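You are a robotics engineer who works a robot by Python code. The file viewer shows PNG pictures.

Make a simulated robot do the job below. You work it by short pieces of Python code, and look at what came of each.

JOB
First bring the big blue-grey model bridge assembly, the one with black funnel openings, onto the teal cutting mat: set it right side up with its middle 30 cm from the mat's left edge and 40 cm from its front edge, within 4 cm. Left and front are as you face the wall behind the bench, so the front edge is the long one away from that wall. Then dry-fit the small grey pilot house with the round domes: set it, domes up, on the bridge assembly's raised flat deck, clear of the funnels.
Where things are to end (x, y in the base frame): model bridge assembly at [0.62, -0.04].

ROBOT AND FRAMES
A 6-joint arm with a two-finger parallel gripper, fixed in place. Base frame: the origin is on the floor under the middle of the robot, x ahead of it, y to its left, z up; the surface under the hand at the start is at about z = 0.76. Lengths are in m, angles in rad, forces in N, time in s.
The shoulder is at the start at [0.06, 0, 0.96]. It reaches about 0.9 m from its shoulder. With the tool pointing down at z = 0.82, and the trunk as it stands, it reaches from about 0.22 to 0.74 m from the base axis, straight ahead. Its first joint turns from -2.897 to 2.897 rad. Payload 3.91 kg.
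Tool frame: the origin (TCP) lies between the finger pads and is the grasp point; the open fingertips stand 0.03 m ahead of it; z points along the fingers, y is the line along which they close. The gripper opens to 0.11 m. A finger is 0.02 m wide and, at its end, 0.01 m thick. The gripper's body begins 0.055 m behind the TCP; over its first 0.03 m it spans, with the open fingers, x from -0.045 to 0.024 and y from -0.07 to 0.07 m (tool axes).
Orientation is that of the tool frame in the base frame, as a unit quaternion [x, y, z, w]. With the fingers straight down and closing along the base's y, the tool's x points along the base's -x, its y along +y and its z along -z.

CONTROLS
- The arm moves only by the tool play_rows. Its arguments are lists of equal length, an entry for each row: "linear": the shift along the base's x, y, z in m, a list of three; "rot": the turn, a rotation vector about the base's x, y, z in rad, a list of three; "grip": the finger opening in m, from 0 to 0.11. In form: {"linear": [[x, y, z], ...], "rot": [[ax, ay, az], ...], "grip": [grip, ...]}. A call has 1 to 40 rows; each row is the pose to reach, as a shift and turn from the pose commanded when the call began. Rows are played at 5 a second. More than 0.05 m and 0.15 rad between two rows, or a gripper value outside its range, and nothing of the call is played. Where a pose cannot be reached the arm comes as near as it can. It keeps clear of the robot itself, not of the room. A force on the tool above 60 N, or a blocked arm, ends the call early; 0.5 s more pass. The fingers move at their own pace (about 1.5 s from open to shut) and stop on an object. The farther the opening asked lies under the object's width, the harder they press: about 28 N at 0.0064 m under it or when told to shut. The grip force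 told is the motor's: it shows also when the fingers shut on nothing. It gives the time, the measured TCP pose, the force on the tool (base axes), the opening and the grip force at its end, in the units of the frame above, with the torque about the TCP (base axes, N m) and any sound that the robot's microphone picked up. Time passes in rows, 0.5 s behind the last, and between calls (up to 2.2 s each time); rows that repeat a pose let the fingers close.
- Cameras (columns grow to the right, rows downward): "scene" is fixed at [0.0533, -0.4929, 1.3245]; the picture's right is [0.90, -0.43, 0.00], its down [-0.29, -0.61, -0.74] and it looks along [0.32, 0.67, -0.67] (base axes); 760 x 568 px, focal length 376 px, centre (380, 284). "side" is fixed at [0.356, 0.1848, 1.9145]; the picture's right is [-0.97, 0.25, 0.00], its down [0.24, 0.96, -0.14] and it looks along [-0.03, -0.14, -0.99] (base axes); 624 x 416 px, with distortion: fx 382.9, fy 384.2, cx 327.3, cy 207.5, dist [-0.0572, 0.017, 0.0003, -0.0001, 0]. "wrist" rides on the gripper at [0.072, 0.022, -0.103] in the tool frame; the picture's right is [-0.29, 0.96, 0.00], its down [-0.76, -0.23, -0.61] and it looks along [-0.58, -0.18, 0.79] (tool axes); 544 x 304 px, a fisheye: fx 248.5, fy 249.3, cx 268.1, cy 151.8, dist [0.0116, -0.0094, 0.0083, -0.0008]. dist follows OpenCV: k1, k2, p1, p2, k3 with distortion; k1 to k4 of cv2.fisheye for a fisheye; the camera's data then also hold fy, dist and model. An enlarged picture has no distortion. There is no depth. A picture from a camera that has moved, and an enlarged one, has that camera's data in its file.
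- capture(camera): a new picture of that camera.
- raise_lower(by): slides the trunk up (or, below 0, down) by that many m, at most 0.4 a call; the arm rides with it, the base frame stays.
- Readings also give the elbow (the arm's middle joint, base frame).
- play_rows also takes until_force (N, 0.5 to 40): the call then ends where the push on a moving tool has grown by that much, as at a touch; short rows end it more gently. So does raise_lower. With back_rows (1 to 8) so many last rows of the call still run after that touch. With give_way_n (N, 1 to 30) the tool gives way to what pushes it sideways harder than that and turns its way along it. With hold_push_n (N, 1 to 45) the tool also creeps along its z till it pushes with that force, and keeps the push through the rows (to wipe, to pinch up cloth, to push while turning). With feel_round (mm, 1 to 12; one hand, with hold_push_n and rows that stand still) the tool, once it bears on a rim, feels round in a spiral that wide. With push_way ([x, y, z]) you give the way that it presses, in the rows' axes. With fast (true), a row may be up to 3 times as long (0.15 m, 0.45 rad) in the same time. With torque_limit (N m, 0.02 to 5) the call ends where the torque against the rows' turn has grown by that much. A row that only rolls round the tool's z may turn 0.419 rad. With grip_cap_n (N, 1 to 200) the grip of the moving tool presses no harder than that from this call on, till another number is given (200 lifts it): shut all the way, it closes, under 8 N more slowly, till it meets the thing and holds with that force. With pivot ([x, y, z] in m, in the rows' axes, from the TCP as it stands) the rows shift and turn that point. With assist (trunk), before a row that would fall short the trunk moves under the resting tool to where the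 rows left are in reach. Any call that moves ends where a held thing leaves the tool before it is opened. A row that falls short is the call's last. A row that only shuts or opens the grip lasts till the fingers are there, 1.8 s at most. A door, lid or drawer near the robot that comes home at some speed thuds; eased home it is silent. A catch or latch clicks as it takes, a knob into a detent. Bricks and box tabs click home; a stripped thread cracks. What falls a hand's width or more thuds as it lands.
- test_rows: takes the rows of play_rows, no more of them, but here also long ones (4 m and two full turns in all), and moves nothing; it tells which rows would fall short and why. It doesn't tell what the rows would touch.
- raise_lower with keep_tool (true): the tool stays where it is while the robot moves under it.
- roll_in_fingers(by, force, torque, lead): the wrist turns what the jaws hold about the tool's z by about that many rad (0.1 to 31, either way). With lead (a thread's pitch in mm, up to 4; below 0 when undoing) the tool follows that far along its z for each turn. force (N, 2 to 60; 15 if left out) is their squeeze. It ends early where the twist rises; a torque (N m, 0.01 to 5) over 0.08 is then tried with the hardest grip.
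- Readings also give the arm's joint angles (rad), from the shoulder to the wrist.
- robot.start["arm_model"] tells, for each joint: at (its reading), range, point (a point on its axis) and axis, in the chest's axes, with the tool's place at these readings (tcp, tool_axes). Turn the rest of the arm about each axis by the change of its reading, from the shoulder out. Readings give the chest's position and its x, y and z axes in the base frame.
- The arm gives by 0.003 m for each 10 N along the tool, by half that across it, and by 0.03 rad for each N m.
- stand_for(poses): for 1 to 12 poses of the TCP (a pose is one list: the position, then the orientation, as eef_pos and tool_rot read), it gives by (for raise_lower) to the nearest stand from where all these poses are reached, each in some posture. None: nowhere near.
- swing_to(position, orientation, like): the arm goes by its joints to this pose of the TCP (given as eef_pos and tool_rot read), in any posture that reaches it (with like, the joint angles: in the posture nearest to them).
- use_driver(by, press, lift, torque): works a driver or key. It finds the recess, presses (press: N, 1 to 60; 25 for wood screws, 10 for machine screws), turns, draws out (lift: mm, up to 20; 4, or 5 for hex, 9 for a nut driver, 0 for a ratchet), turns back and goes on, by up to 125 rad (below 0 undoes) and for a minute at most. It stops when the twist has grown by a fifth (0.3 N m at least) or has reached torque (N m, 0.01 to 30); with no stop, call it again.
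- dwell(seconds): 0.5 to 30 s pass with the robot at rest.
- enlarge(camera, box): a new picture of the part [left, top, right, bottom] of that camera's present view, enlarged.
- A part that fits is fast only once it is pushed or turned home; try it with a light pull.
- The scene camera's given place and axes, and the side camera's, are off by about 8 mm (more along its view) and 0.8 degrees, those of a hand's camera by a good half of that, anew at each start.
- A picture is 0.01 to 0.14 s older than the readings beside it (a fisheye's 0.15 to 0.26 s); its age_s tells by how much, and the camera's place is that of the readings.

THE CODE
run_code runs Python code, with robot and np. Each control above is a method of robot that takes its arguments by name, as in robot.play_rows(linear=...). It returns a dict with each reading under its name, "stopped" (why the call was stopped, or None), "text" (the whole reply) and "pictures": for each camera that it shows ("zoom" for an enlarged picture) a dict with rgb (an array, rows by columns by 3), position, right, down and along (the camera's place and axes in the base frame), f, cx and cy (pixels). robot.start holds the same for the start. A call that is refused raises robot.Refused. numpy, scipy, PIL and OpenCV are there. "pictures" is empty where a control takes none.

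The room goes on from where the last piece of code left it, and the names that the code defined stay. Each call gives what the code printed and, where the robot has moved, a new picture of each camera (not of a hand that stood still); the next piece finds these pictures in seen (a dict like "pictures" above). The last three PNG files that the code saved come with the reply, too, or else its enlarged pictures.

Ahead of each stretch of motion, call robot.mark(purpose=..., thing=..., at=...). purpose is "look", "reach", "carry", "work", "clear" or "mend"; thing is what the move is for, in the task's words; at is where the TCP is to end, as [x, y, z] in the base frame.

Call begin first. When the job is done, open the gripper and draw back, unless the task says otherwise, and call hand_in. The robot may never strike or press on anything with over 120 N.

Request:
begin()

```text
The code runs in /workdir/runs/start0.
t: 0.0
eef_pos: [0.4346, 0.156, 1.0118]
tool_rot: [0.0, 1.0, -0.001, 0.0]
force: [0.1, 0.1, -0.4]
wrist_torque: [0.01, 0.02, 0.01]
grip_width: 0.1101
gripper_force: 0.1
joint angles: [-0.394, 0.312, 0.0, 1.464, 0.0, 1.365, 0.394]
elbow: [0.138, 0.0328, 1.3143]
trunk travel left (down, up): [-0.4, 0.19]
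chest position: [-0.0004, -0.0005, 0.9597]
chest axes: [[1.0, -0.0002, -0.0005], [0.0002, 1.0, -0.0008], [0.0005, 0.0008, 1.0]]
at 0 s; pictures: scene, wrist, side
```

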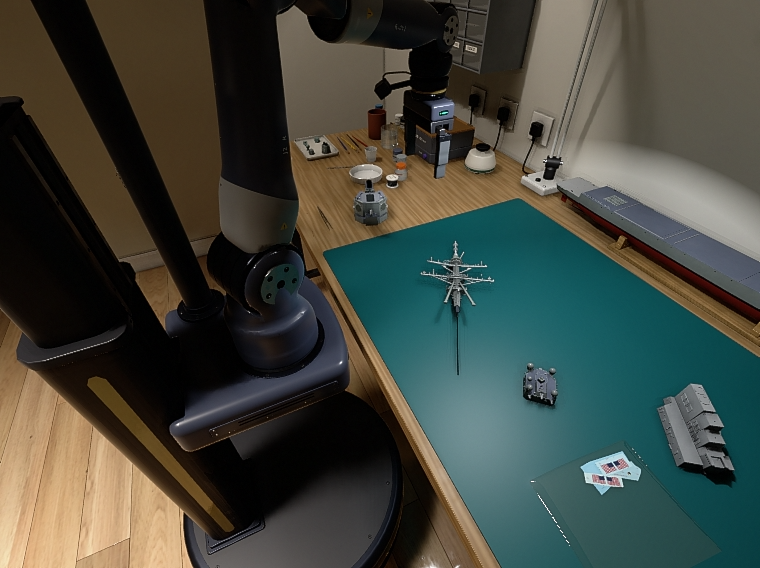

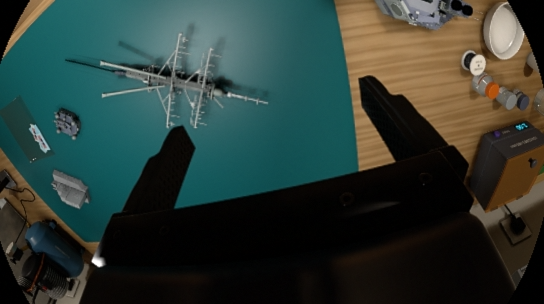

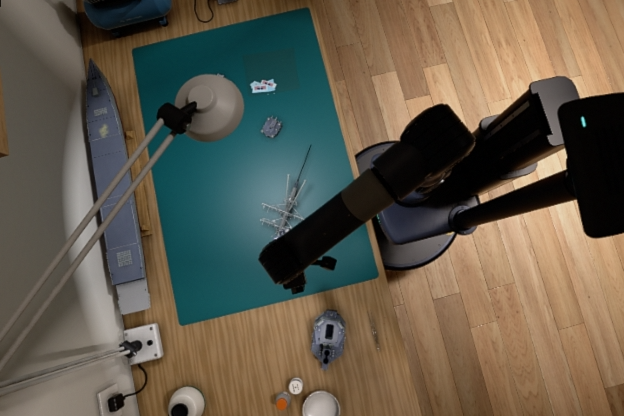

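```python
from PIL import Image
import cv2
print(robot.start.keys())
for k,p in robot.start['pictures'].items():
    print(k,{a:(b if a!='rgb' else b.shape) for a,b in p.items()})
print(robot.start['arm_model'])
def sv(r,name):
    p=r['pictures']['zoom']; Image.fromarray(p['rgb']).save(name); return p
z1=sv(robot.enlarge(camera='scene',box=[330,165,410,235]),'z1.png')
z2=sv(robot.enlarge(camera='side',box=[285,300,375,375]),'z2.png')
z3=sv(robot.enlarge(camera='scene',box=[500,350,580,420]),'z3.png')
print({a:(b if a!='rgb' else b.shape) for a,b in z1.items()})
```

```text
dict_keys(['stopped', 'text', 't', 'eef_pos', 'tool_rot', 'force', 'wrist_torque', 'grip_width', 'gripper_force', 'joint angles', 'elbow', 'trunk travel left (down, up)', 'chest position', 'chest axes', 'pictures', 'arm_model'])
scene {'position': array([ 0.0533, -0.4929,  1.3245]), 'right': array([ 0.9047, -0.426 ,  0.    ]), 'down': array([-0.2858, -0.607 , -0.7416]), 'along': array([ 0.3159,  0.6709, -0.6709]), 'f': 375.7, 'cx': 380.0, 'cy': 284.0, 'age_s': 0.137, 'rgb': (568, 760, 3)}
wrist {'position': array([0.3639, 0.1781, 1.1141]), 'right': array([ 0.2908,  0.9568, -0.0019]), 'down': array([ 0.7603, -0.2299,  0.6075]), 'along': array([ 0.5808, -0.1782, -0.7943]), 'f': 248.5, 'cx': 268.1, 'cy': 151.8, 'fy': 249.3, 'dist': array([ 0.0116, -0.0094,  0.0083, -0.0008]), 'model': 'fisheye', 'age_s': 0.186, 'rgb': (304, 544, 3)}
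side {'position': array([0.356 , 0.1848, 1.9145]), 'right': array([-0.9695,  0.2451,  0.    ]), 'down': array([ 0.2426,  0.9597, -0.1416]), 'along': array([-0.0347, -0.1373, -0.9899]), 'f': 382.9, 'cx': 327.3, 'cy': 207.5, 'fy': 384.2, 'dist': array([-0.0572,  0.017 ,  0.0003, -0.0001,  0.    ]), 'model': 'radial', 'age_s': 0.131, 'rgb': (416, 624, 3)}
{'at': [-0.39462, 0.31154, 0.0, 1.46503, 0.0, 1.36502, 0.39479], 'range': [[-2.86234, 2.86234], [-1.46608, 2.05949], [0.0, 0.0], [0.03491, 2.6529], [-2.86234, 2.86234], [-2.00713, 2.00713], [-3.00197, 3.00197]], 'point': [[0.0596, -0.0006, -0.1654], [0.0596, -0.0007, 0.0002], [0.0904, 0.0121, 0.1042], [0.1361, 0.0309, 0.3559], [0.2276, 0.0691, 0.3046], [0.4341, 0.1551, 0.2581], [0.4341, 0.1551, 0.1881]], 'axis': [[0.0005, 0.0008, -1.0], [-0.3844, 0.9231, 0.0005], [0.0, 0.0, 0.0], [-0.3844, 0.9231, 0.0005], [0.9038, 0.3765, -0.2037], [-0.3845, 0.9231, 0.0004], [0.0004, 0.0006, -1.0]], 'slides': [False, False, False, False, False, False, False], 'tcp': [0.4342, 0.1552, 0.0531], 'tool_axes': [[-1.0, 0.0002, -0.0004], [0.0002, 1.0, 0.0006], [0.0004, 0.0006, -1.0]]}
{'position': array([ 0.0533, -0.4929,  1.3245]), 'right': array([ 0.9047, -0.426 ,  0.    ]), 'down': array([-0.2858, -0.607 , -0.7416]), 'along': array([ 0.3159,  0.6709, -0.6709]), 'f': 3048.4, 'cx': 461.1, 'cy': 965.6, 'age_s': 0.137, 'rgb': (568, 760, 3)}
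at 0 s; pictures: z1.png, z2.png, z3.png
```

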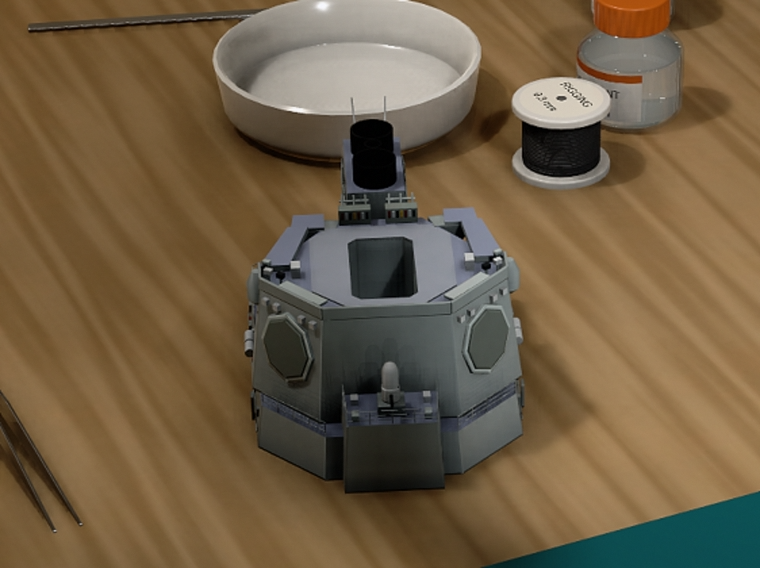

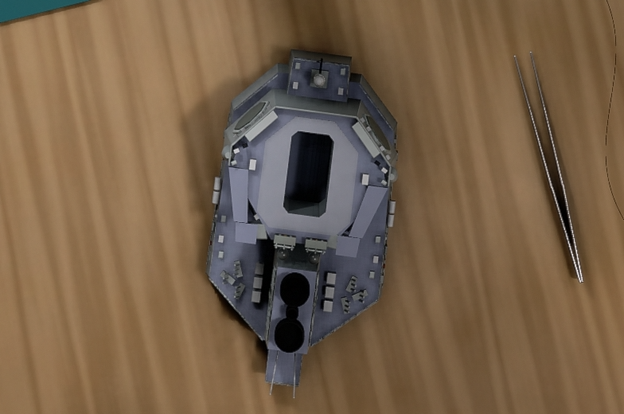

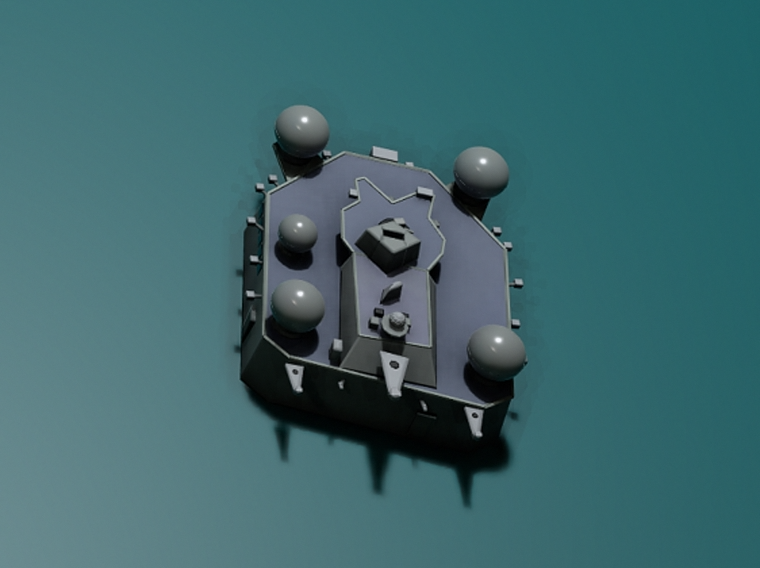

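```python
z4=sv(robot.enlarge(camera='side',box=[241,107,301,147]),'z4.png')
z5=sv(robot.enlarge(camera='wrist',box=[360,0,490,60]),'z5.png')
z6=sv(robot.enlarge(camera='wrist',box=[30,95,110,150]),'z6.png')
for z in (z4,z5,z6): print({a:(b if a!='rgb' else b.shape) for a,b in z.items()})
```

```text
{'position': array([0.356 , 0.1848, 1.9145]), 'right': array([-0.9695,  0.2451,  0.    ]), 'down': array([ 0.2426,  0.9597, -0.1416]), 'along': array([-0.0347, -0.1373, -0.9899]), 'f': 3917.7, 'cx': 891.2, 'cy': 1031.9, 'age_s': 0.131, 'rgb': (414, 624, 3)}
{'position': array([0.3639, 0.1781, 1.1141]), 'right': array([ 0.2908,  0.9568, -0.0019]), 'down': array([ 0.7603, -0.2299,  0.6075]), 'along': array([ 0.5808, -0.1782, -0.7943]), 'f': 496.1, 'cx': -201.7, 'cy': 626.4, 'age_s': 0.186, 'rgb': (544, 544, 3)}
{'position': array([0.3639, 0.1781, 1.1141]), 'right': array([ 0.2908,  0.9568, -0.0019]), 'down': array([ 0.7603, -0.2299,  0.6075]), 'along': array([ 0.5808, -0.1782, -0.7943]), 'f': 773.6, 'cx': 1112.5, 'cy': 407.2, 'age_s': 0.186, 'rgb': (544, 544, 3)}
at 0 s; pictures: z4.png, z5.png, z6.png
```

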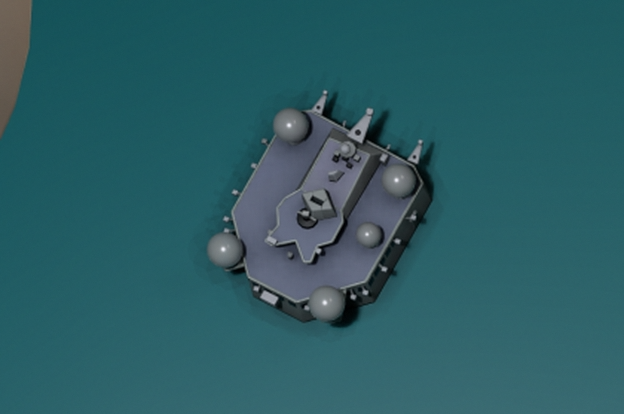

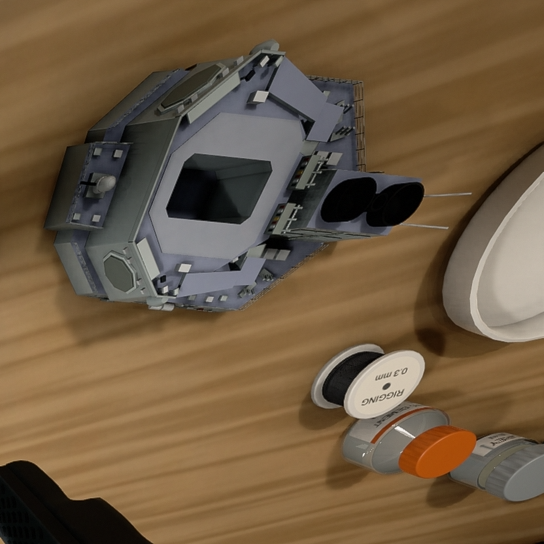

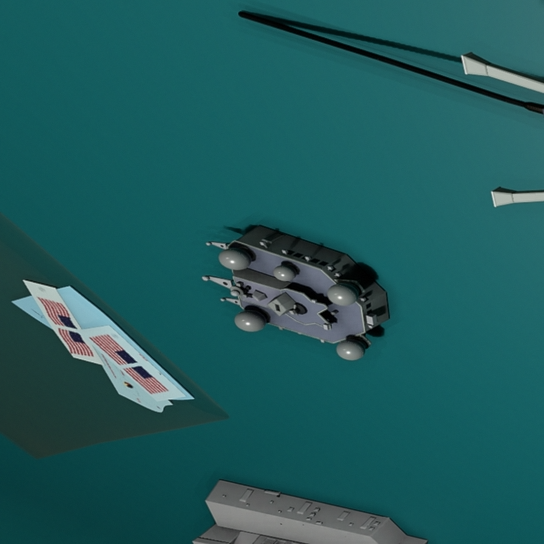

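```python
from scipy.spatial.transform import Rotation as Rot
np.set_printoptions(precision=4,suppress=True)
def ray(p,u,v):
    m=p.get('model')
    fx=p['f']; fy=p.get('fy',fx)
    K=np.array([[fx,0,p['cx']],[0,fy,p['cy']],[0,0,1.]])
    pt=np.array([[[u,v]]],float)
    if m=='fisheye': x,y=cv2.fisheye.undistortPoints(pt,K,np.array(p['dist']))[0,0]
    elif m=='radial': x,y=cv2.undistortPoints(pt,K,np.array(p['dist']))[0,0]
    else: x,y=(u-p['cx'])/fx,(v-p['cy'])/fy
    d=x*p['right']+y*p['down']+p['along']
    return np.array(p['position']),d/np.linalg.norm(d)
def onz(p,u,v,z):
    o,d=ray(p,u,v); return o+d*(z-o[2])/d[2]
def tri(*obs):
    A=np.zeros((3,3));b=np.zeros(3);rs=[]
    for p,u,v in obs:
        o,d=ray(p,u,v);M=np.eye(3)-np.outer(d,d);A+=M;b+=M@o;rs.append((o,M))
    X=np.linalg.solve(A,b)
    return X,[round(float(np.linalg.norm(M@(X-o))),4) for o,M in rs]
def proj(p,X):
    X=np.atleast_2d(X)-p['position']
    c=np.stack([X@p['right'],X@p['down'],X@p['along']],1)
    fx=p['f']; fy=p.get('fy',fx)
    K=np.array([[fx,0,p['cx']],[0,fy,p['cy']],[0,0,1.]]); m=p.get('model')
    if m=='fisheye': return cv2.fisheye.projectPoints(c[None].astype(float),np.zeros(3),np.zeros(3),K,np.array(p['dist']))[0][0]
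    if m=='radial': return cv2.projectPoints(c,np.zeros(3),np.zeros(3),K,np.array(p['dist']))[0][:,0]
    return np.stack([fx*c[:,0]/c[:,2]+p['cx'],fy*c[:,1]/c[:,2]+p['cy']],1)
S0=robot.start['pictures']; sc,sd,w0=S0['scene'],S0['side'],S0['wrist']
print('mat corners side', [onz(sd,u,v,.76) for u,v in [(133,48),(309,8),(379,277),(180,325)]])
print('mat corners scene', [onz(sc,u,v,.76) for u,v in [(323,251),(519,197)]])
print(tri((sd,379,277),(sc,323,251)),tri((sd,180,325),(sc,519,197)))
print('bridge CIWS',tri((z1,390,370),(z2,320,78),(z5,107,184)))
print('funnel1',tri((z1,374,157),(z2,294,289),(z5,350,198)))
print('funnel2',tri((z1,371,130),(z2,289,334),(z5,397,203)))
for n,a,b,c in [('d1',(302,131),(327,303),(342,294)),('d2',(482,172),(225,249),(350,349)),('d3',(496,352),(291,125),(250,320)),('d4',(298,305),(400,180),(234,258)),('d5',(298,233),(370,235),(286,272))]:
    print(n,tri((z3,*a),(z4,*b),(z6,*c)),tri((z3,*a),(z4,*b)))
Image.fromarray(sc['rgb']).resize((1520,1136),Image.LANCZOS).save('a.png')
Image.fromarray(sd['rgb']).resize((1560,1040),Image.LANCZOS).save('b.png')
Image.fromarray(w0['rgb']).resize((1632,912),Image.LANCZOS).save('c.png')
```

```text
mat corners side [array([ 0.8098, -0.6499,  0.76  ]), array([ 0.2102, -0.6417,  0.76  ]), array([0.2173, 0.2643, 0.76  ]), array([0.8231, 0.2568, 0.76  ])]
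mat corners scene [array([0.2432, 0.2422, 0.76  ]), array([0.8639, 0.2465, 0.76  ])]
(array([0.2315, 0.2592, 0.7533]), [0.0158, 0.0158]) (array([0.8368, 0.2455, 0.7646]), [0.0183, 0.0183])
bridge CIWS (array([0.3907, 0.3241, 0.7938]), [0.0192, 0.0119, 0.0073])
funnel1 (array([0.4272, 0.4179, 0.8186]), [0.0192, 0.011, 0.0084])
funnel2 (array([0.4353, 0.4387, 0.8179]), [0.0193, 0.011, 0.0083])
d1 (array([ 0.4375, -0.2426,  0.7778]), [0.0202, 0.0163, 0.0048]) (array([ 0.4402, -0.2425,  0.7778]), [0.0182, 0.0182])
d2 (array([ 0.4637, -0.267 ,  0.7782]), [0.0205, 0.0167, 0.0047]) (array([ 0.4661, -0.267 ,  0.779 ]), [0.0186, 0.0186])
d3 (array([ 0.4353, -0.3005,  0.778 ]), [0.0204, 0.0166, 0.0047]) (array([ 0.4378, -0.3005,  0.7785]), [0.0184, 0.0184])
d4 (array([ 0.4072, -0.275 ,  0.7779]), [0.0204, 0.0164, 0.0049]) (array([ 0.4101, -0.275 ,  0.7775]), [0.0183, 0.0183])
d5 (array([ 0.4204, -0.261 ,  0.7757]), [0.0204, 0.0165, 0.0048]) (array([ 0.423 , -0.261 ,  0.7759]), [0.0184, 0.0184])
at 0 s; pictures: a.png, b.png, c.png
```

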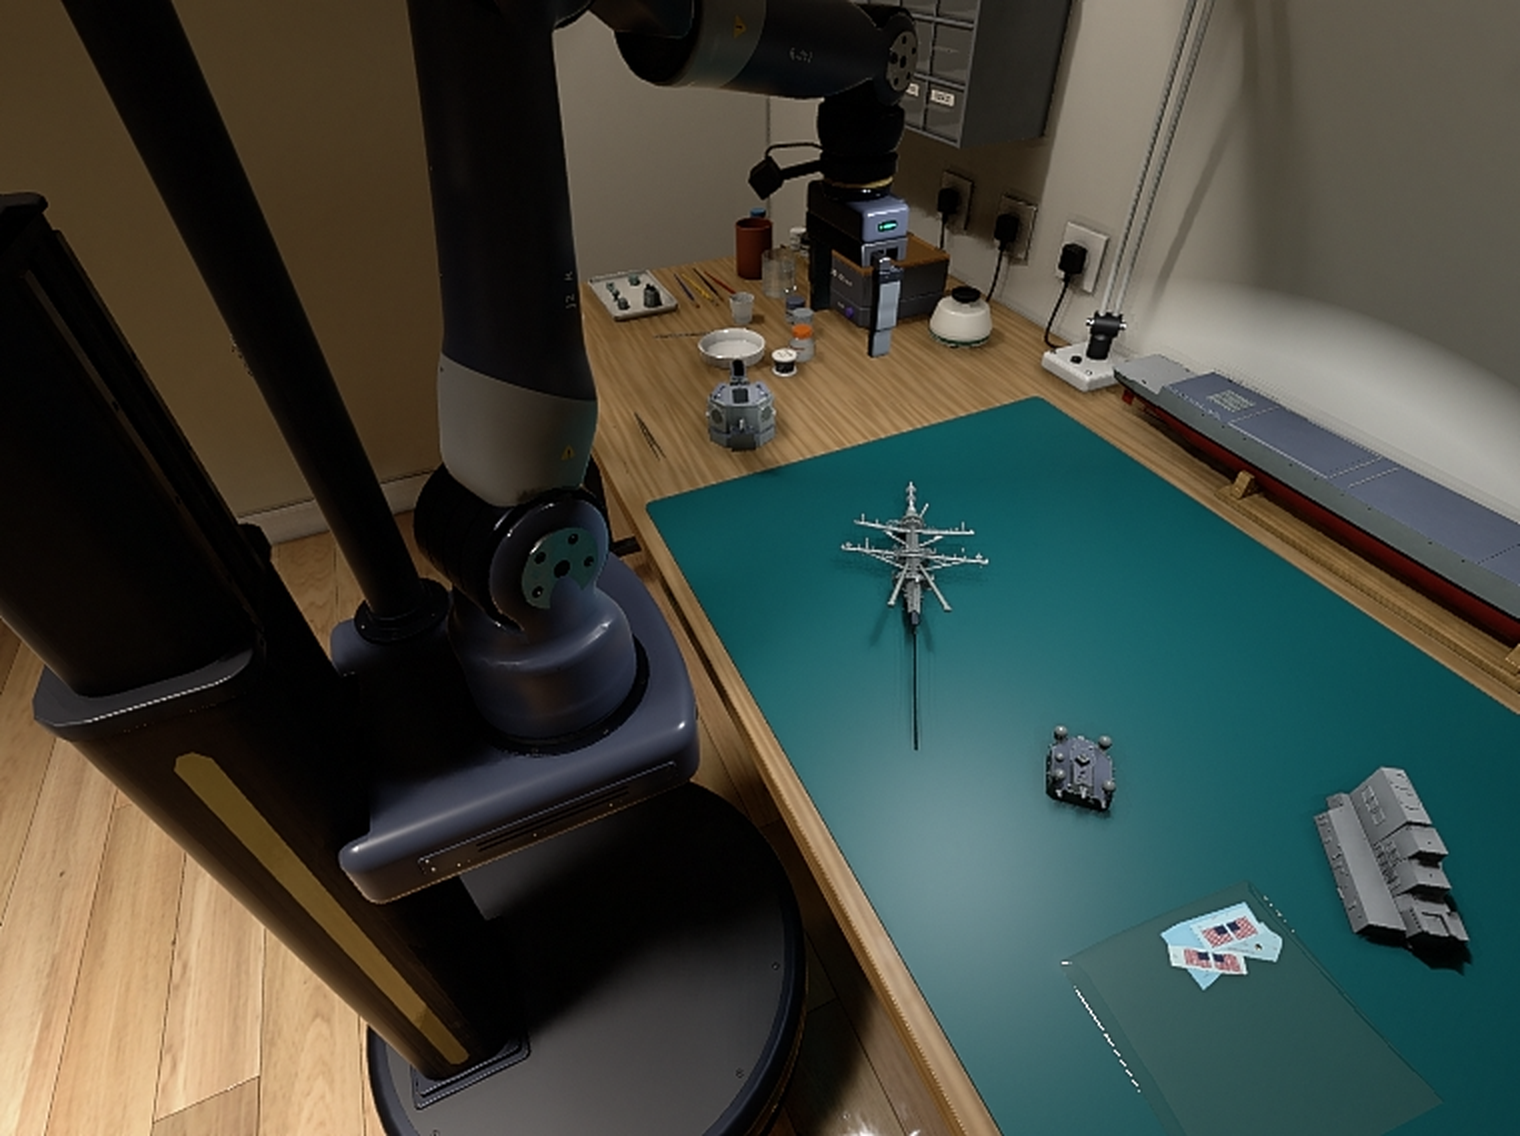

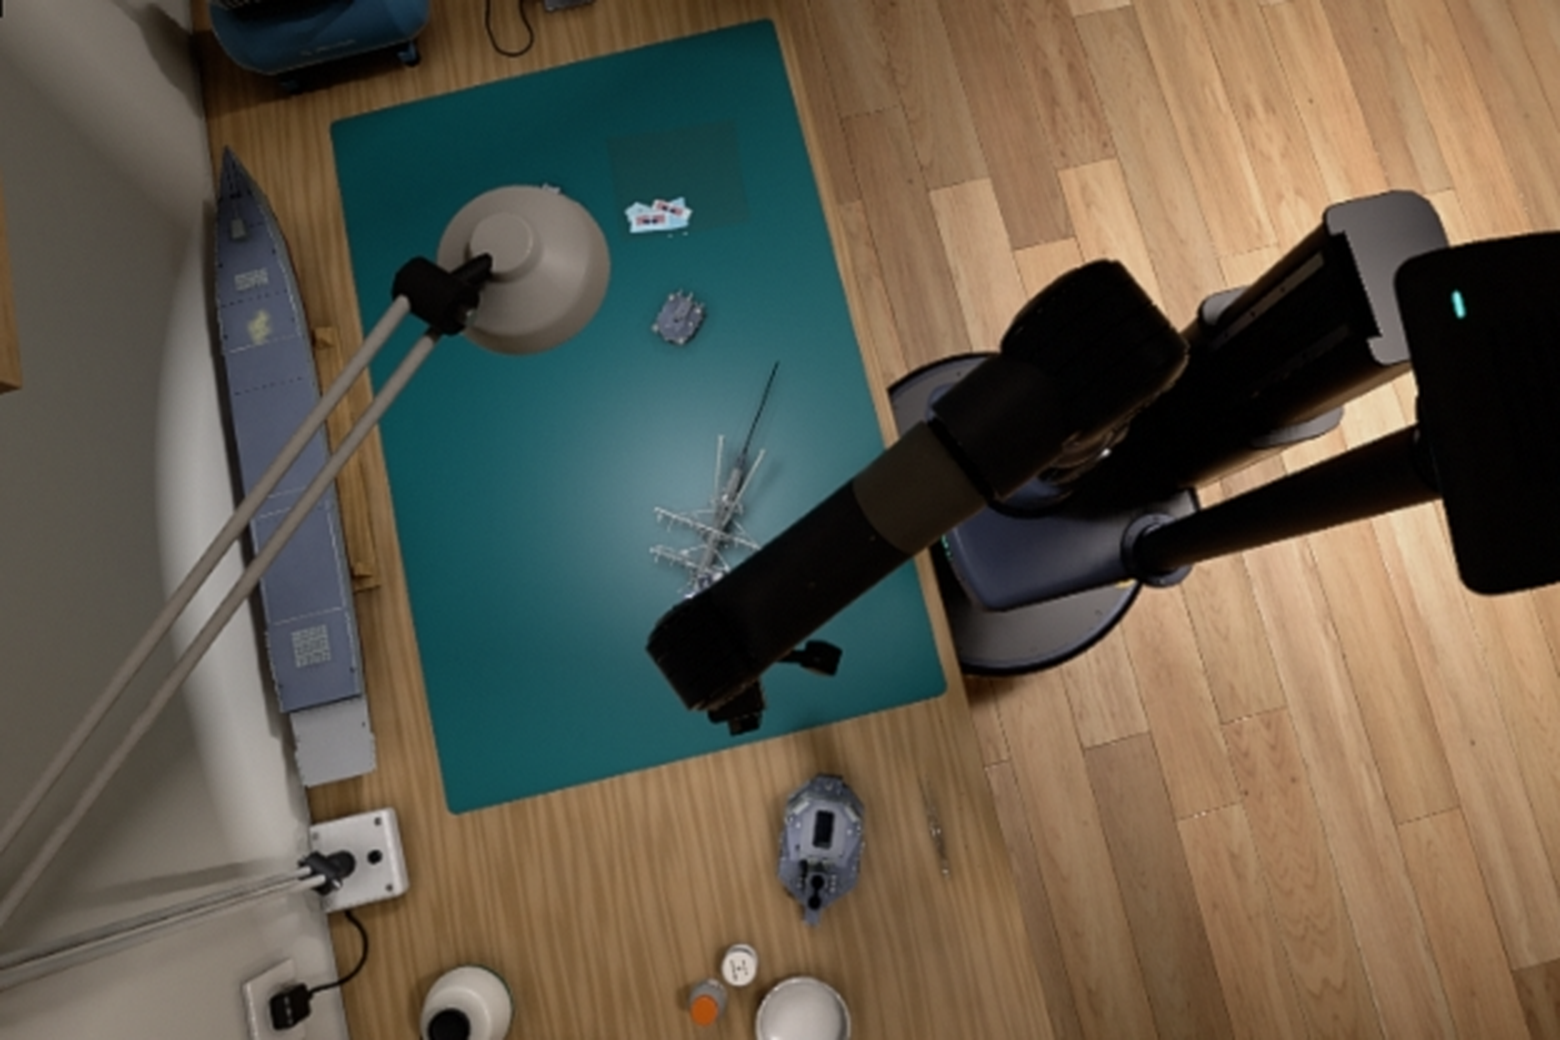

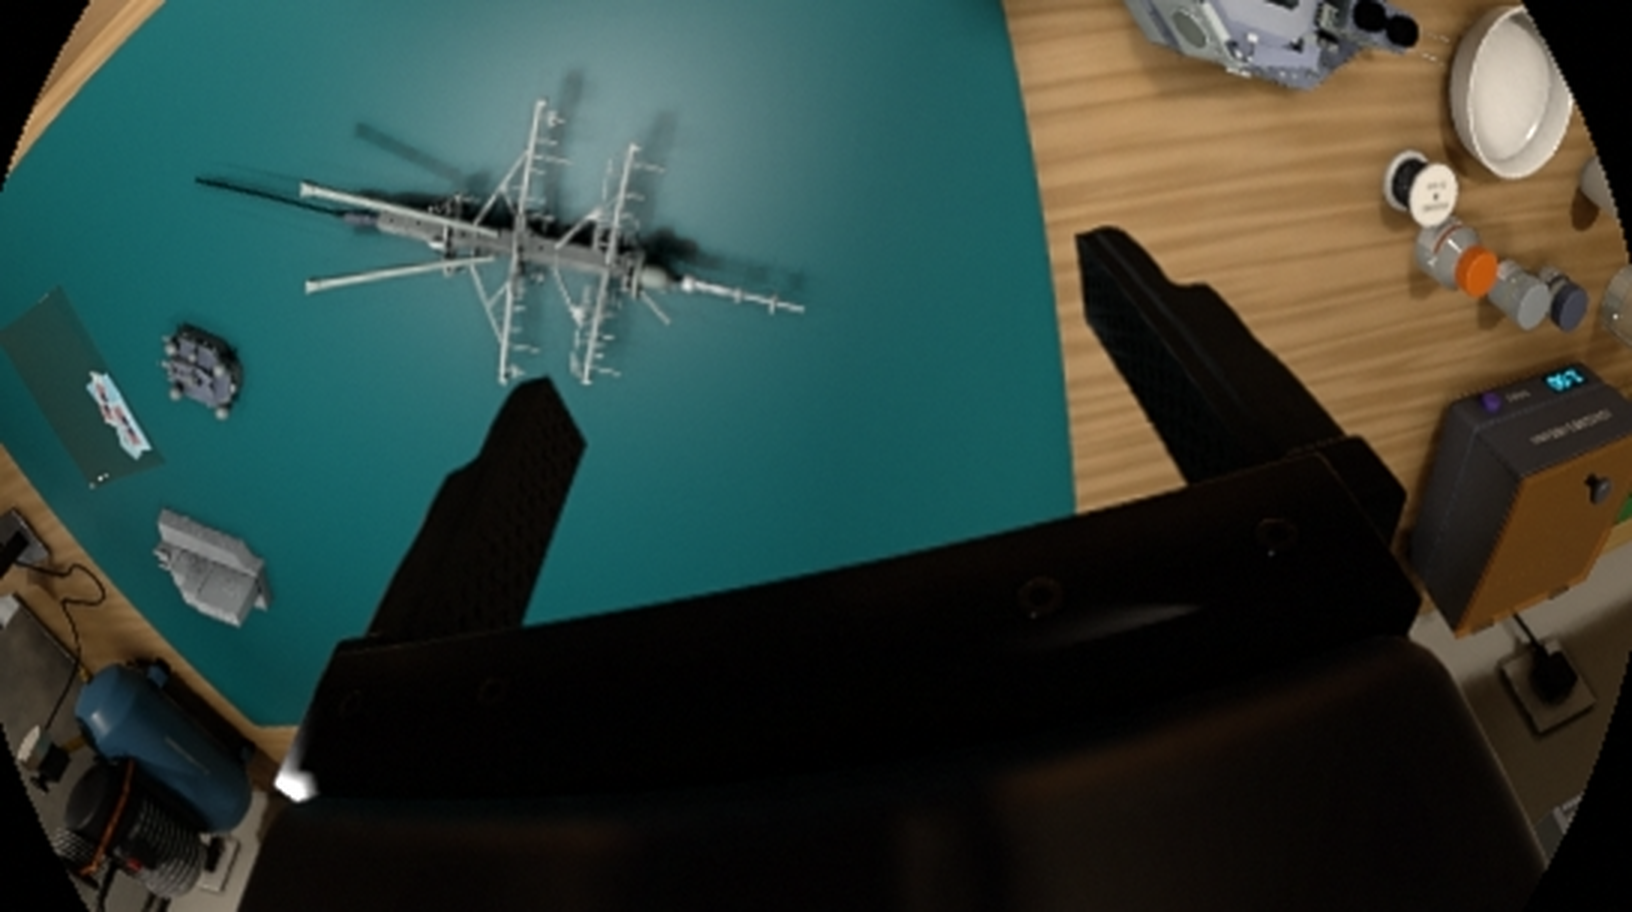

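```python
f1=sv(robot.enlarge(camera='scene',box=[380,90,500,190]),'z1.png')
f2=sv(robot.enlarge(camera='wrist',box=[120,100,240,220]),'z2.png')
f3=sv(robot.enlarge(camera='wrist',box=[340,60,460,180]),'z3.png')
T0=np.array(robot.start['eef_pos']);R0=Rot.from_quat(robot.start['tool_rot']).as_matrix()
for s in (1,-1):
  for x in (-.01,.01):
    for y in (.055,.065):
        X=T0+R0@np.array([x,s*y,.03]); print(x,s*y,X,proj(f1,X),proj(f2 if s<0 else f3,X))
```

```text
-0.01 0.055 [0.4446 0.2109 0.9817] [[179.1845 365.8792]] [[ 58.5996 265.7326]]
-0.01 0.065 [0.4446 0.2209 0.9817] [[167.1352 356.3021]] [[111.4478 252.1366]]
0.01 0.055 [0.4246 0.2109 0.9817] [[133.1481 375.0888]] [[ 50.6487 169.7356]]
0.01 0.065 [0.4246 0.2209 0.9817] [[121.3813 365.3635]] [[108.0135 153.6739]]
-0.01 -0.055 [0.4446 0.1009 0.9819] [[325.9476 482.5308]] [[367.0073 227.9705]]
-0.01 -0.065 [0.4446 0.0909 0.9819] [[340.7341 494.2835]] [[316.562  240.9483]]
0.01 -0.055 [0.4246 0.1009 0.9819] [[276.5889 493.6424]] [[310.3776 135.1646]]
0.01 -0.065 [0.4246 0.0909 0.9819] [[291.0528 505.5967]] [[256.8126 150.1624]]
at 0 s; pictures: z1.png, z2.png, z3.png
```

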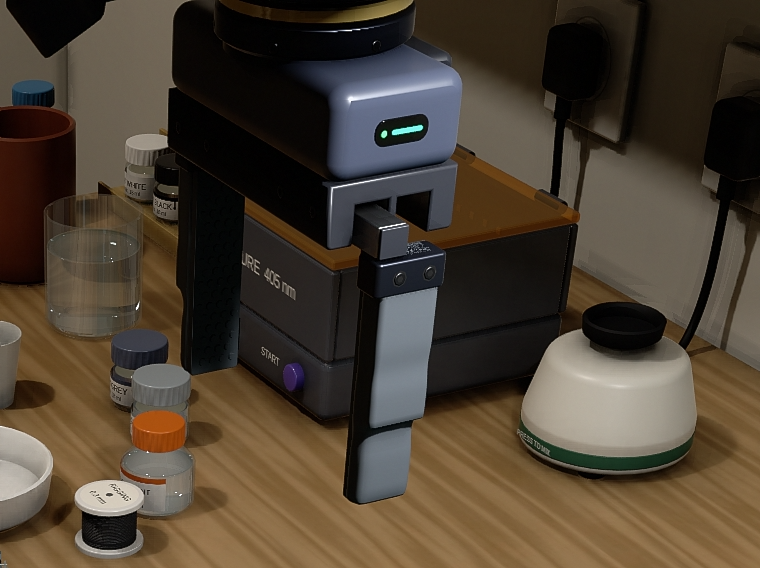

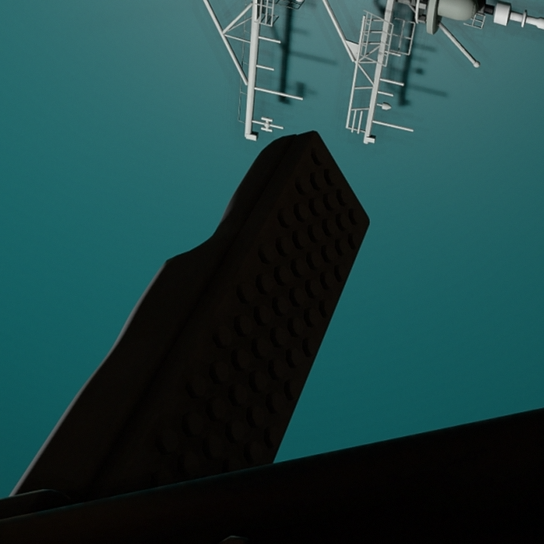

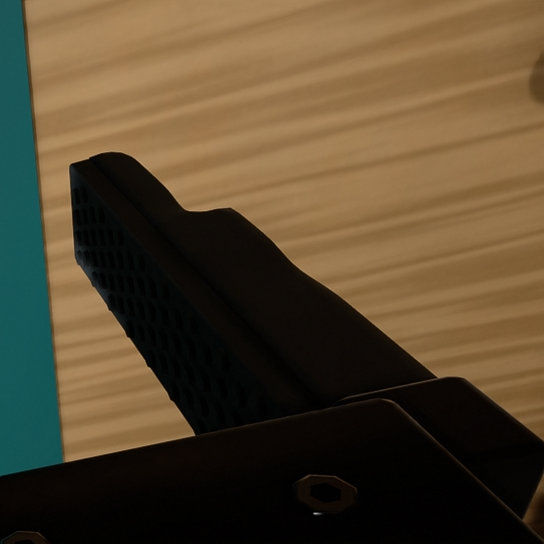

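```python
m1=sv(robot.enlarge(camera='scene',box=[385,235,545,385]),'z1.png')
m2=sv(robot.enlarge(camera='side',box=[230,135,350,235]),'z2.png')
m3=sv(robot.enlarge(camera='wrist',box=[55,10,275,150]),'z3.png')
```

```text
at 0 s; pictures: z1.png, z2.png, z3.png
```

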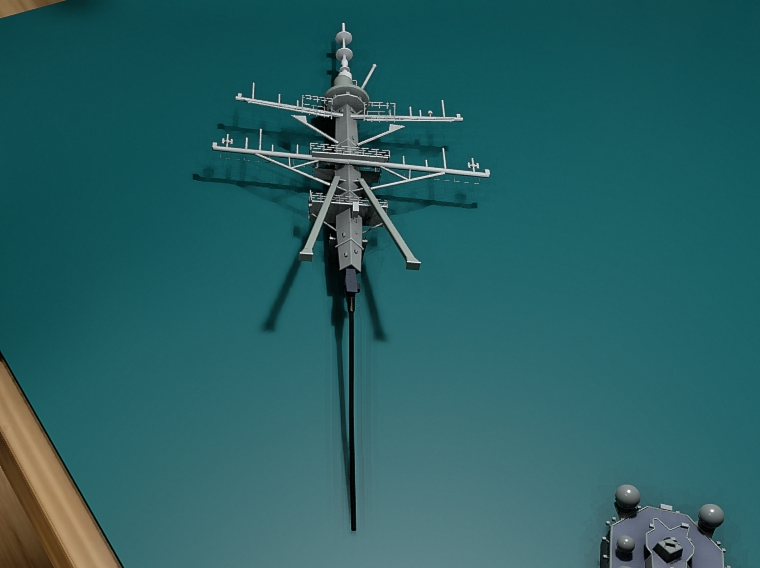

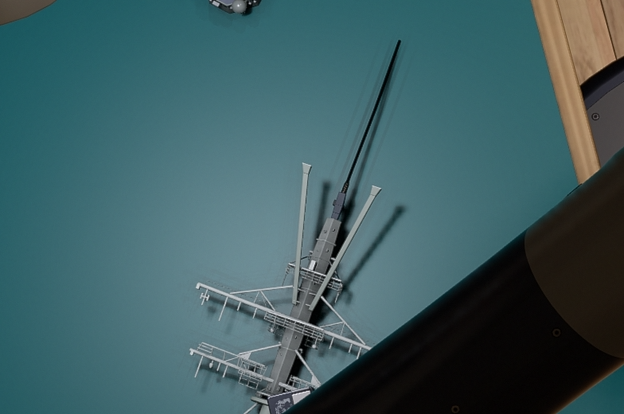

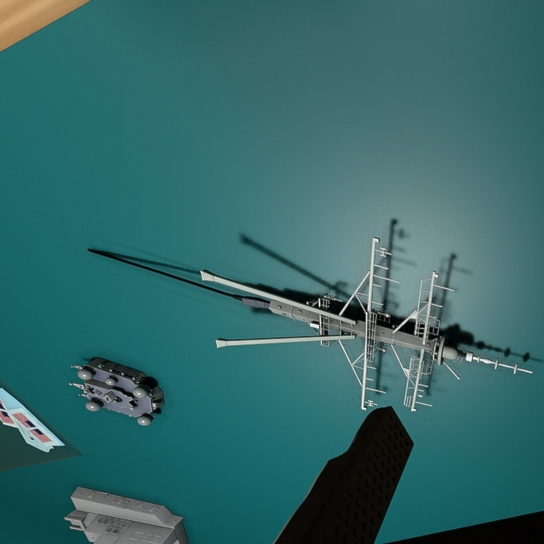

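```python
n1=sv(robot.enlarge(camera='side',box=[160,260,390,415]),'z1.png')
n2=sv(robot.enlarge(camera='side',box=[120,0,330,140]),'z2.png')
n3=sv(robot.enlarge(camera='scene',box=[300,140,550,290]),'z3.png')
```

```text
at 0 s; pictures: z1.png, z2.png, z3.png
```

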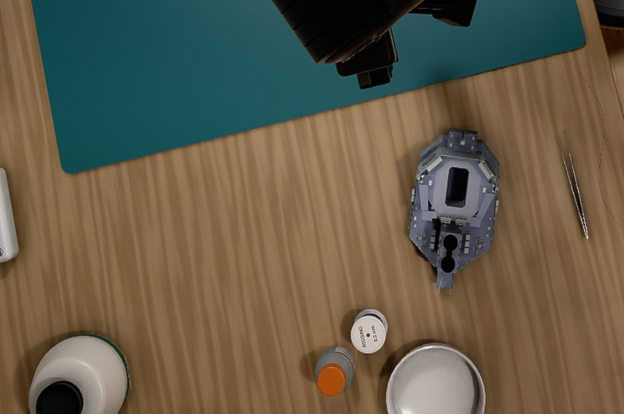

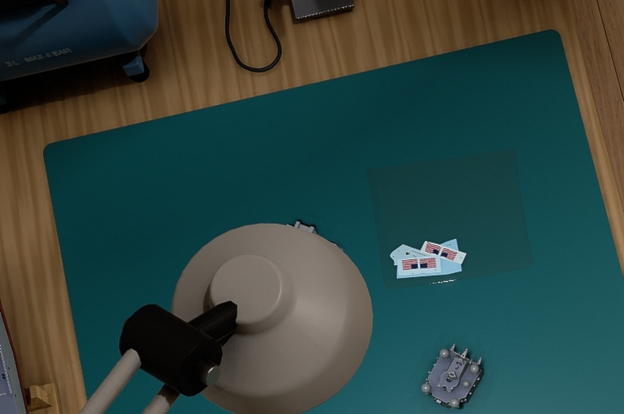

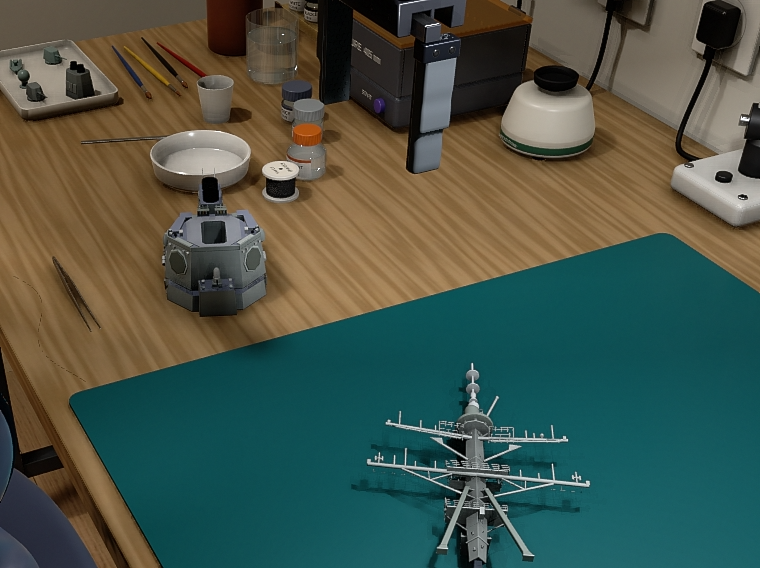

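```python
from scipy.optimize import least_squares
def tag(p,cam,T=None,R=None):
    p['cam']=cam
    if cam=='wrist': p['R']=R; p['T']=T
    return p
for p in (sc,z1,z3,f1,m1,n3): tag(p,'scene')
for p in (sd,z2,z4,m2,n1,n2): tag(p,'side')
for p in (w0,z5,z6,f2,f3,m3): tag(p,'wrist',T0,R0)
CI={'scene':0,'side':1,'wrist':2}
def corr(p,par=None):
    par=PAR if par is None else par
    q=dict(p); a=par[6*CI[p['cam']]:6*CI[p['cam']]+6]
    rv,t=a[:3],a[3:]
    if p['cam']=='wrist': rv=p['R']@rv; t=p['R']@t
    M=Rot.from_rotvec(rv).as_matrix()
    for k in ('right','down','along'): q[k]=M@p[k]
    q['position']=p['position']+t
    return q
PTS={
'ciws':[(z1,390,370),(z2,320,78),(z5,107,184)],
'fun1':[(z1,374,157),(z2,294,289),(z5,350,198)],
'fun2':[(z1,371,130),(z2,289,334),(z5,397,203)],
'ant1':[(z1,352,97),(z2,294,398),(z5,471,194)],
'ant2':[(z1,385,97),(z2,271,395),(z5,447,228)],
'd1':[(z3,302,131),(z4,327,303),(z6,342,294)],
'd2':[(z3,482,172),(z4,225,249),(z6,350,349)],
'd3':[(z3,496,352),(z4,291,125),(z6,250,320)],
'd4':[(z3,298,305),(z4,400,180),(z6,234,258)],
'd5':[(z3,298,233),(z4,370,235),(z6,286,272)],
'spool':[(z1,561,99),(n1,368,335),(z5,386,386)],
'cap':[(n3,307,130),(n1,331,380),(z5,446,452)],
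'rod':[(m1,353.5,530),(m2,399.5,41),(m3,88,250)],
'legA':[(m1,306,257),(m2,377,187),(m3,203,275)],
'legB':[(m1,413.5,266),(m2,307,164),(m3,217,343)],
'yardA':[(m1,489,174),(m2,197,284),(m3,363,408)],
'yardB':[(m1,462,119),(m2,191,350),(m3,412,409)],
'yardC':[(m1,213,146),(m3,374,238)],
'top':[(m1,343.5,24),(m3,532,372)],
'matFL':[(n3,66,396),(n1,587,47)],
'matBL':[(n3,665,231),(n1,64,175)],
'tw1':[(z1,54,531),(z2,533,53)],
'tw2':[(z1,81,524),(z2,516,56)],
}
KN=[(f1,[.01,.055,.03],194,375),(f1,[-.01,.055,.03],238,366),(f1,[.01,-.055,.03],343,495),(f1,[.01,-.065,.03],357,506),(f1,[-.01,-.065,.03],406,495),
    (f2,[.01,-.055,.03],316,130),(f2,[-.01,-.055,.03],371,222),(f3,[.01,.055,.03],69,164),(f3,[-.01,.055,.03],75,261)]
ZC={'matFL':(0.76,0.003),'matBL':(0.76,0.003)}
def fit():
    names=list(PTS)
    x0=np.concatenate([np.zeros(18)]+[tri(*PTS[n])[0] for n in names])
    def res(x):
        par=x[:18]; r=[]
        for c,(sr,st) in enumerate([(.010,.008),(.010,.008),(.006,.004)]):
            r+=list(par[6*c:6*c+3]/sr)+list(par[6*c+3:6*c+6]/st)
        for i,n in enumerate(names):
            X=x[18+3*i:21+3*i]
            for p,u,v in PTS[n]:
                r+=list((proj(corr(p,par),X)[0]-[u,v])/1.5)
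            if n in ZC: r.append((X[2]-ZC[n][0])/ZC[n][1])
        for p,X,u,v in KN:
            T,R=(p['T'],p['R']) if 'T' in p else (T0,R0)
            r+=list((proj(corr(p,par),T+R@np.array(X))[0]-[u,v])/(3 if p['cam']=='scene' else 4))
        return np.array(r)
    s=least_squares(res,x0,x_scale=0.01,loss='soft_l1',f_scale=2)
    return s.x[:18],{n:s.x[18+3*i:21+3*i] for i,n in enumerate(names)},s
PAR,P,s=fit()
print(PAR.reshape(3,6),s.cost)
def ctri(*obs): return tri(*[(corr(p),u,v) for p,u,v in obs])
for n in PTS: print(n,P[n],ctri(*PTS[n])[1])
print(s.fun[-18:])
print([onz(corr(n2),u,v,.76) for u,v in [(42,144),(558,28)]])
```

```text
[[ 0.0076  0.0129  0.0072 -0.0056  0.0141 -0.0051]
 [-0.0071 -0.0055  0.0067 -0.0022 -0.001  -0.0016]
 [ 0.0033  0.0019 -0.0018 -0.0014 -0.002   0.0012]] 13.633693347668368
ciws [0.3834 0.3205 0.7993] [0.0004, 0.0005, 0.0007]
fun1 [0.4191 0.4134 0.8232] [0.0006, 0.0007, 0.001]
fun2 [0.427  0.4342 0.8222] [0.0004, 0.0005, 0.0005]
ant1 [0.4327 0.4652 0.8202] [0.0002, 0.0002, 0.0003]
ant2 [0.4437 0.4612 0.8195] [0.0002, 0.0004, 0.0003]
d1 [ 0.433  -0.2367  0.7833] [0.0001, 0.0001, 0.0001]
d2 [ 0.4592 -0.2606  0.7834] [0.0001, 0.0001, 0.0002]
d3 [ 0.4313 -0.2939  0.7833] [0.0001, 0.0002, 0.0001]
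d4 [ 0.4034 -0.269   0.7835] [0.0001, 0.0, 0.0001]
d5 [ 0.4162 -0.2551  0.7814] [0.0001, 0.0002, 0.0001]
spool [0.5304 0.494  0.7853] [0.0003, 0.0002, 0.0004]
cap [0.5734 0.5224 0.807 ] [0.0005, 0.0007, 0.0012]
rod [ 0.3224 -0.1884  0.7631] [0.0006, 0.0005, 0.0005]
legA [ 0.3648 -0.0706  0.8153] [0.0004, 0.0001, 0.0003]
legB [ 0.4091 -0.099   0.8155] [0.0004, 0.0002, 0.0003]
yardA [ 0.5072 -0.0381  0.7897] [0.0002, 0.0004, 0.0004]
yardB [0.5218 0.0071 0.7905] [0.0006, 0.0002, 0.0007]
yardC [0.3806 0.049  0.7904] [0.0002, 0.0002]
top [0.5212 0.1274 0.781 ] [0.0, 0.0]
matFL [0.2207 0.2574 0.7601] [0.0003, 0.0003]
matBL [0.8276 0.2541 0.7608] [0.0, 0.0]
tw1 [0.2697 0.3395 0.7589] [0.0003, 0.0003]
tw2 [0.2789 0.3388 0.7593] [0.0002, 0.0002]
[-0.7058  0.0497  0.1131 -0.237  -0.4237 -0.4077 -0.0398 -0.076   0.3825
 -0.4215  0.3063 -0.3524  0.7005  0.2846 -0.8602 -0.1823 -0.6764  0.0836]
[array([ 0.8276, -0.6614,  0.76  ]), array([ 0.2189, -0.6592,  0.76  ])]
at 0 s; pictures: none, as the robot has not moved
```

```python
def bright(p,name,g=0.65,scale=2):
    im=(255*(p['rgb']/255.)**g).astype(np.uint8)
    im=cv2.resize(im,None,fx=scale,fy=scale,interpolation=cv2.INTER_CUBIC)
    Image.fromarray(im).save(name)
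b1=tag(robot.enlarge(camera='scene',box=[345,175,397,229])['pictures']['zoom'],'scene')
b2=tag(robot.enlarge(camera='side',box=[300,305,358,373])['pictures']['zoom'],'side')
b3=tag(robot.enlarge(camera='wrist',box=[375,0,475,30])['pictures']['zoom'],'wrist',T0,R0)
bright(b1,'z1.png');bright(b2,'z2.png');bright(b3,'z3.png')
```

```text
at 0 s; pictures: z1.png, z2.png, z3.png
```

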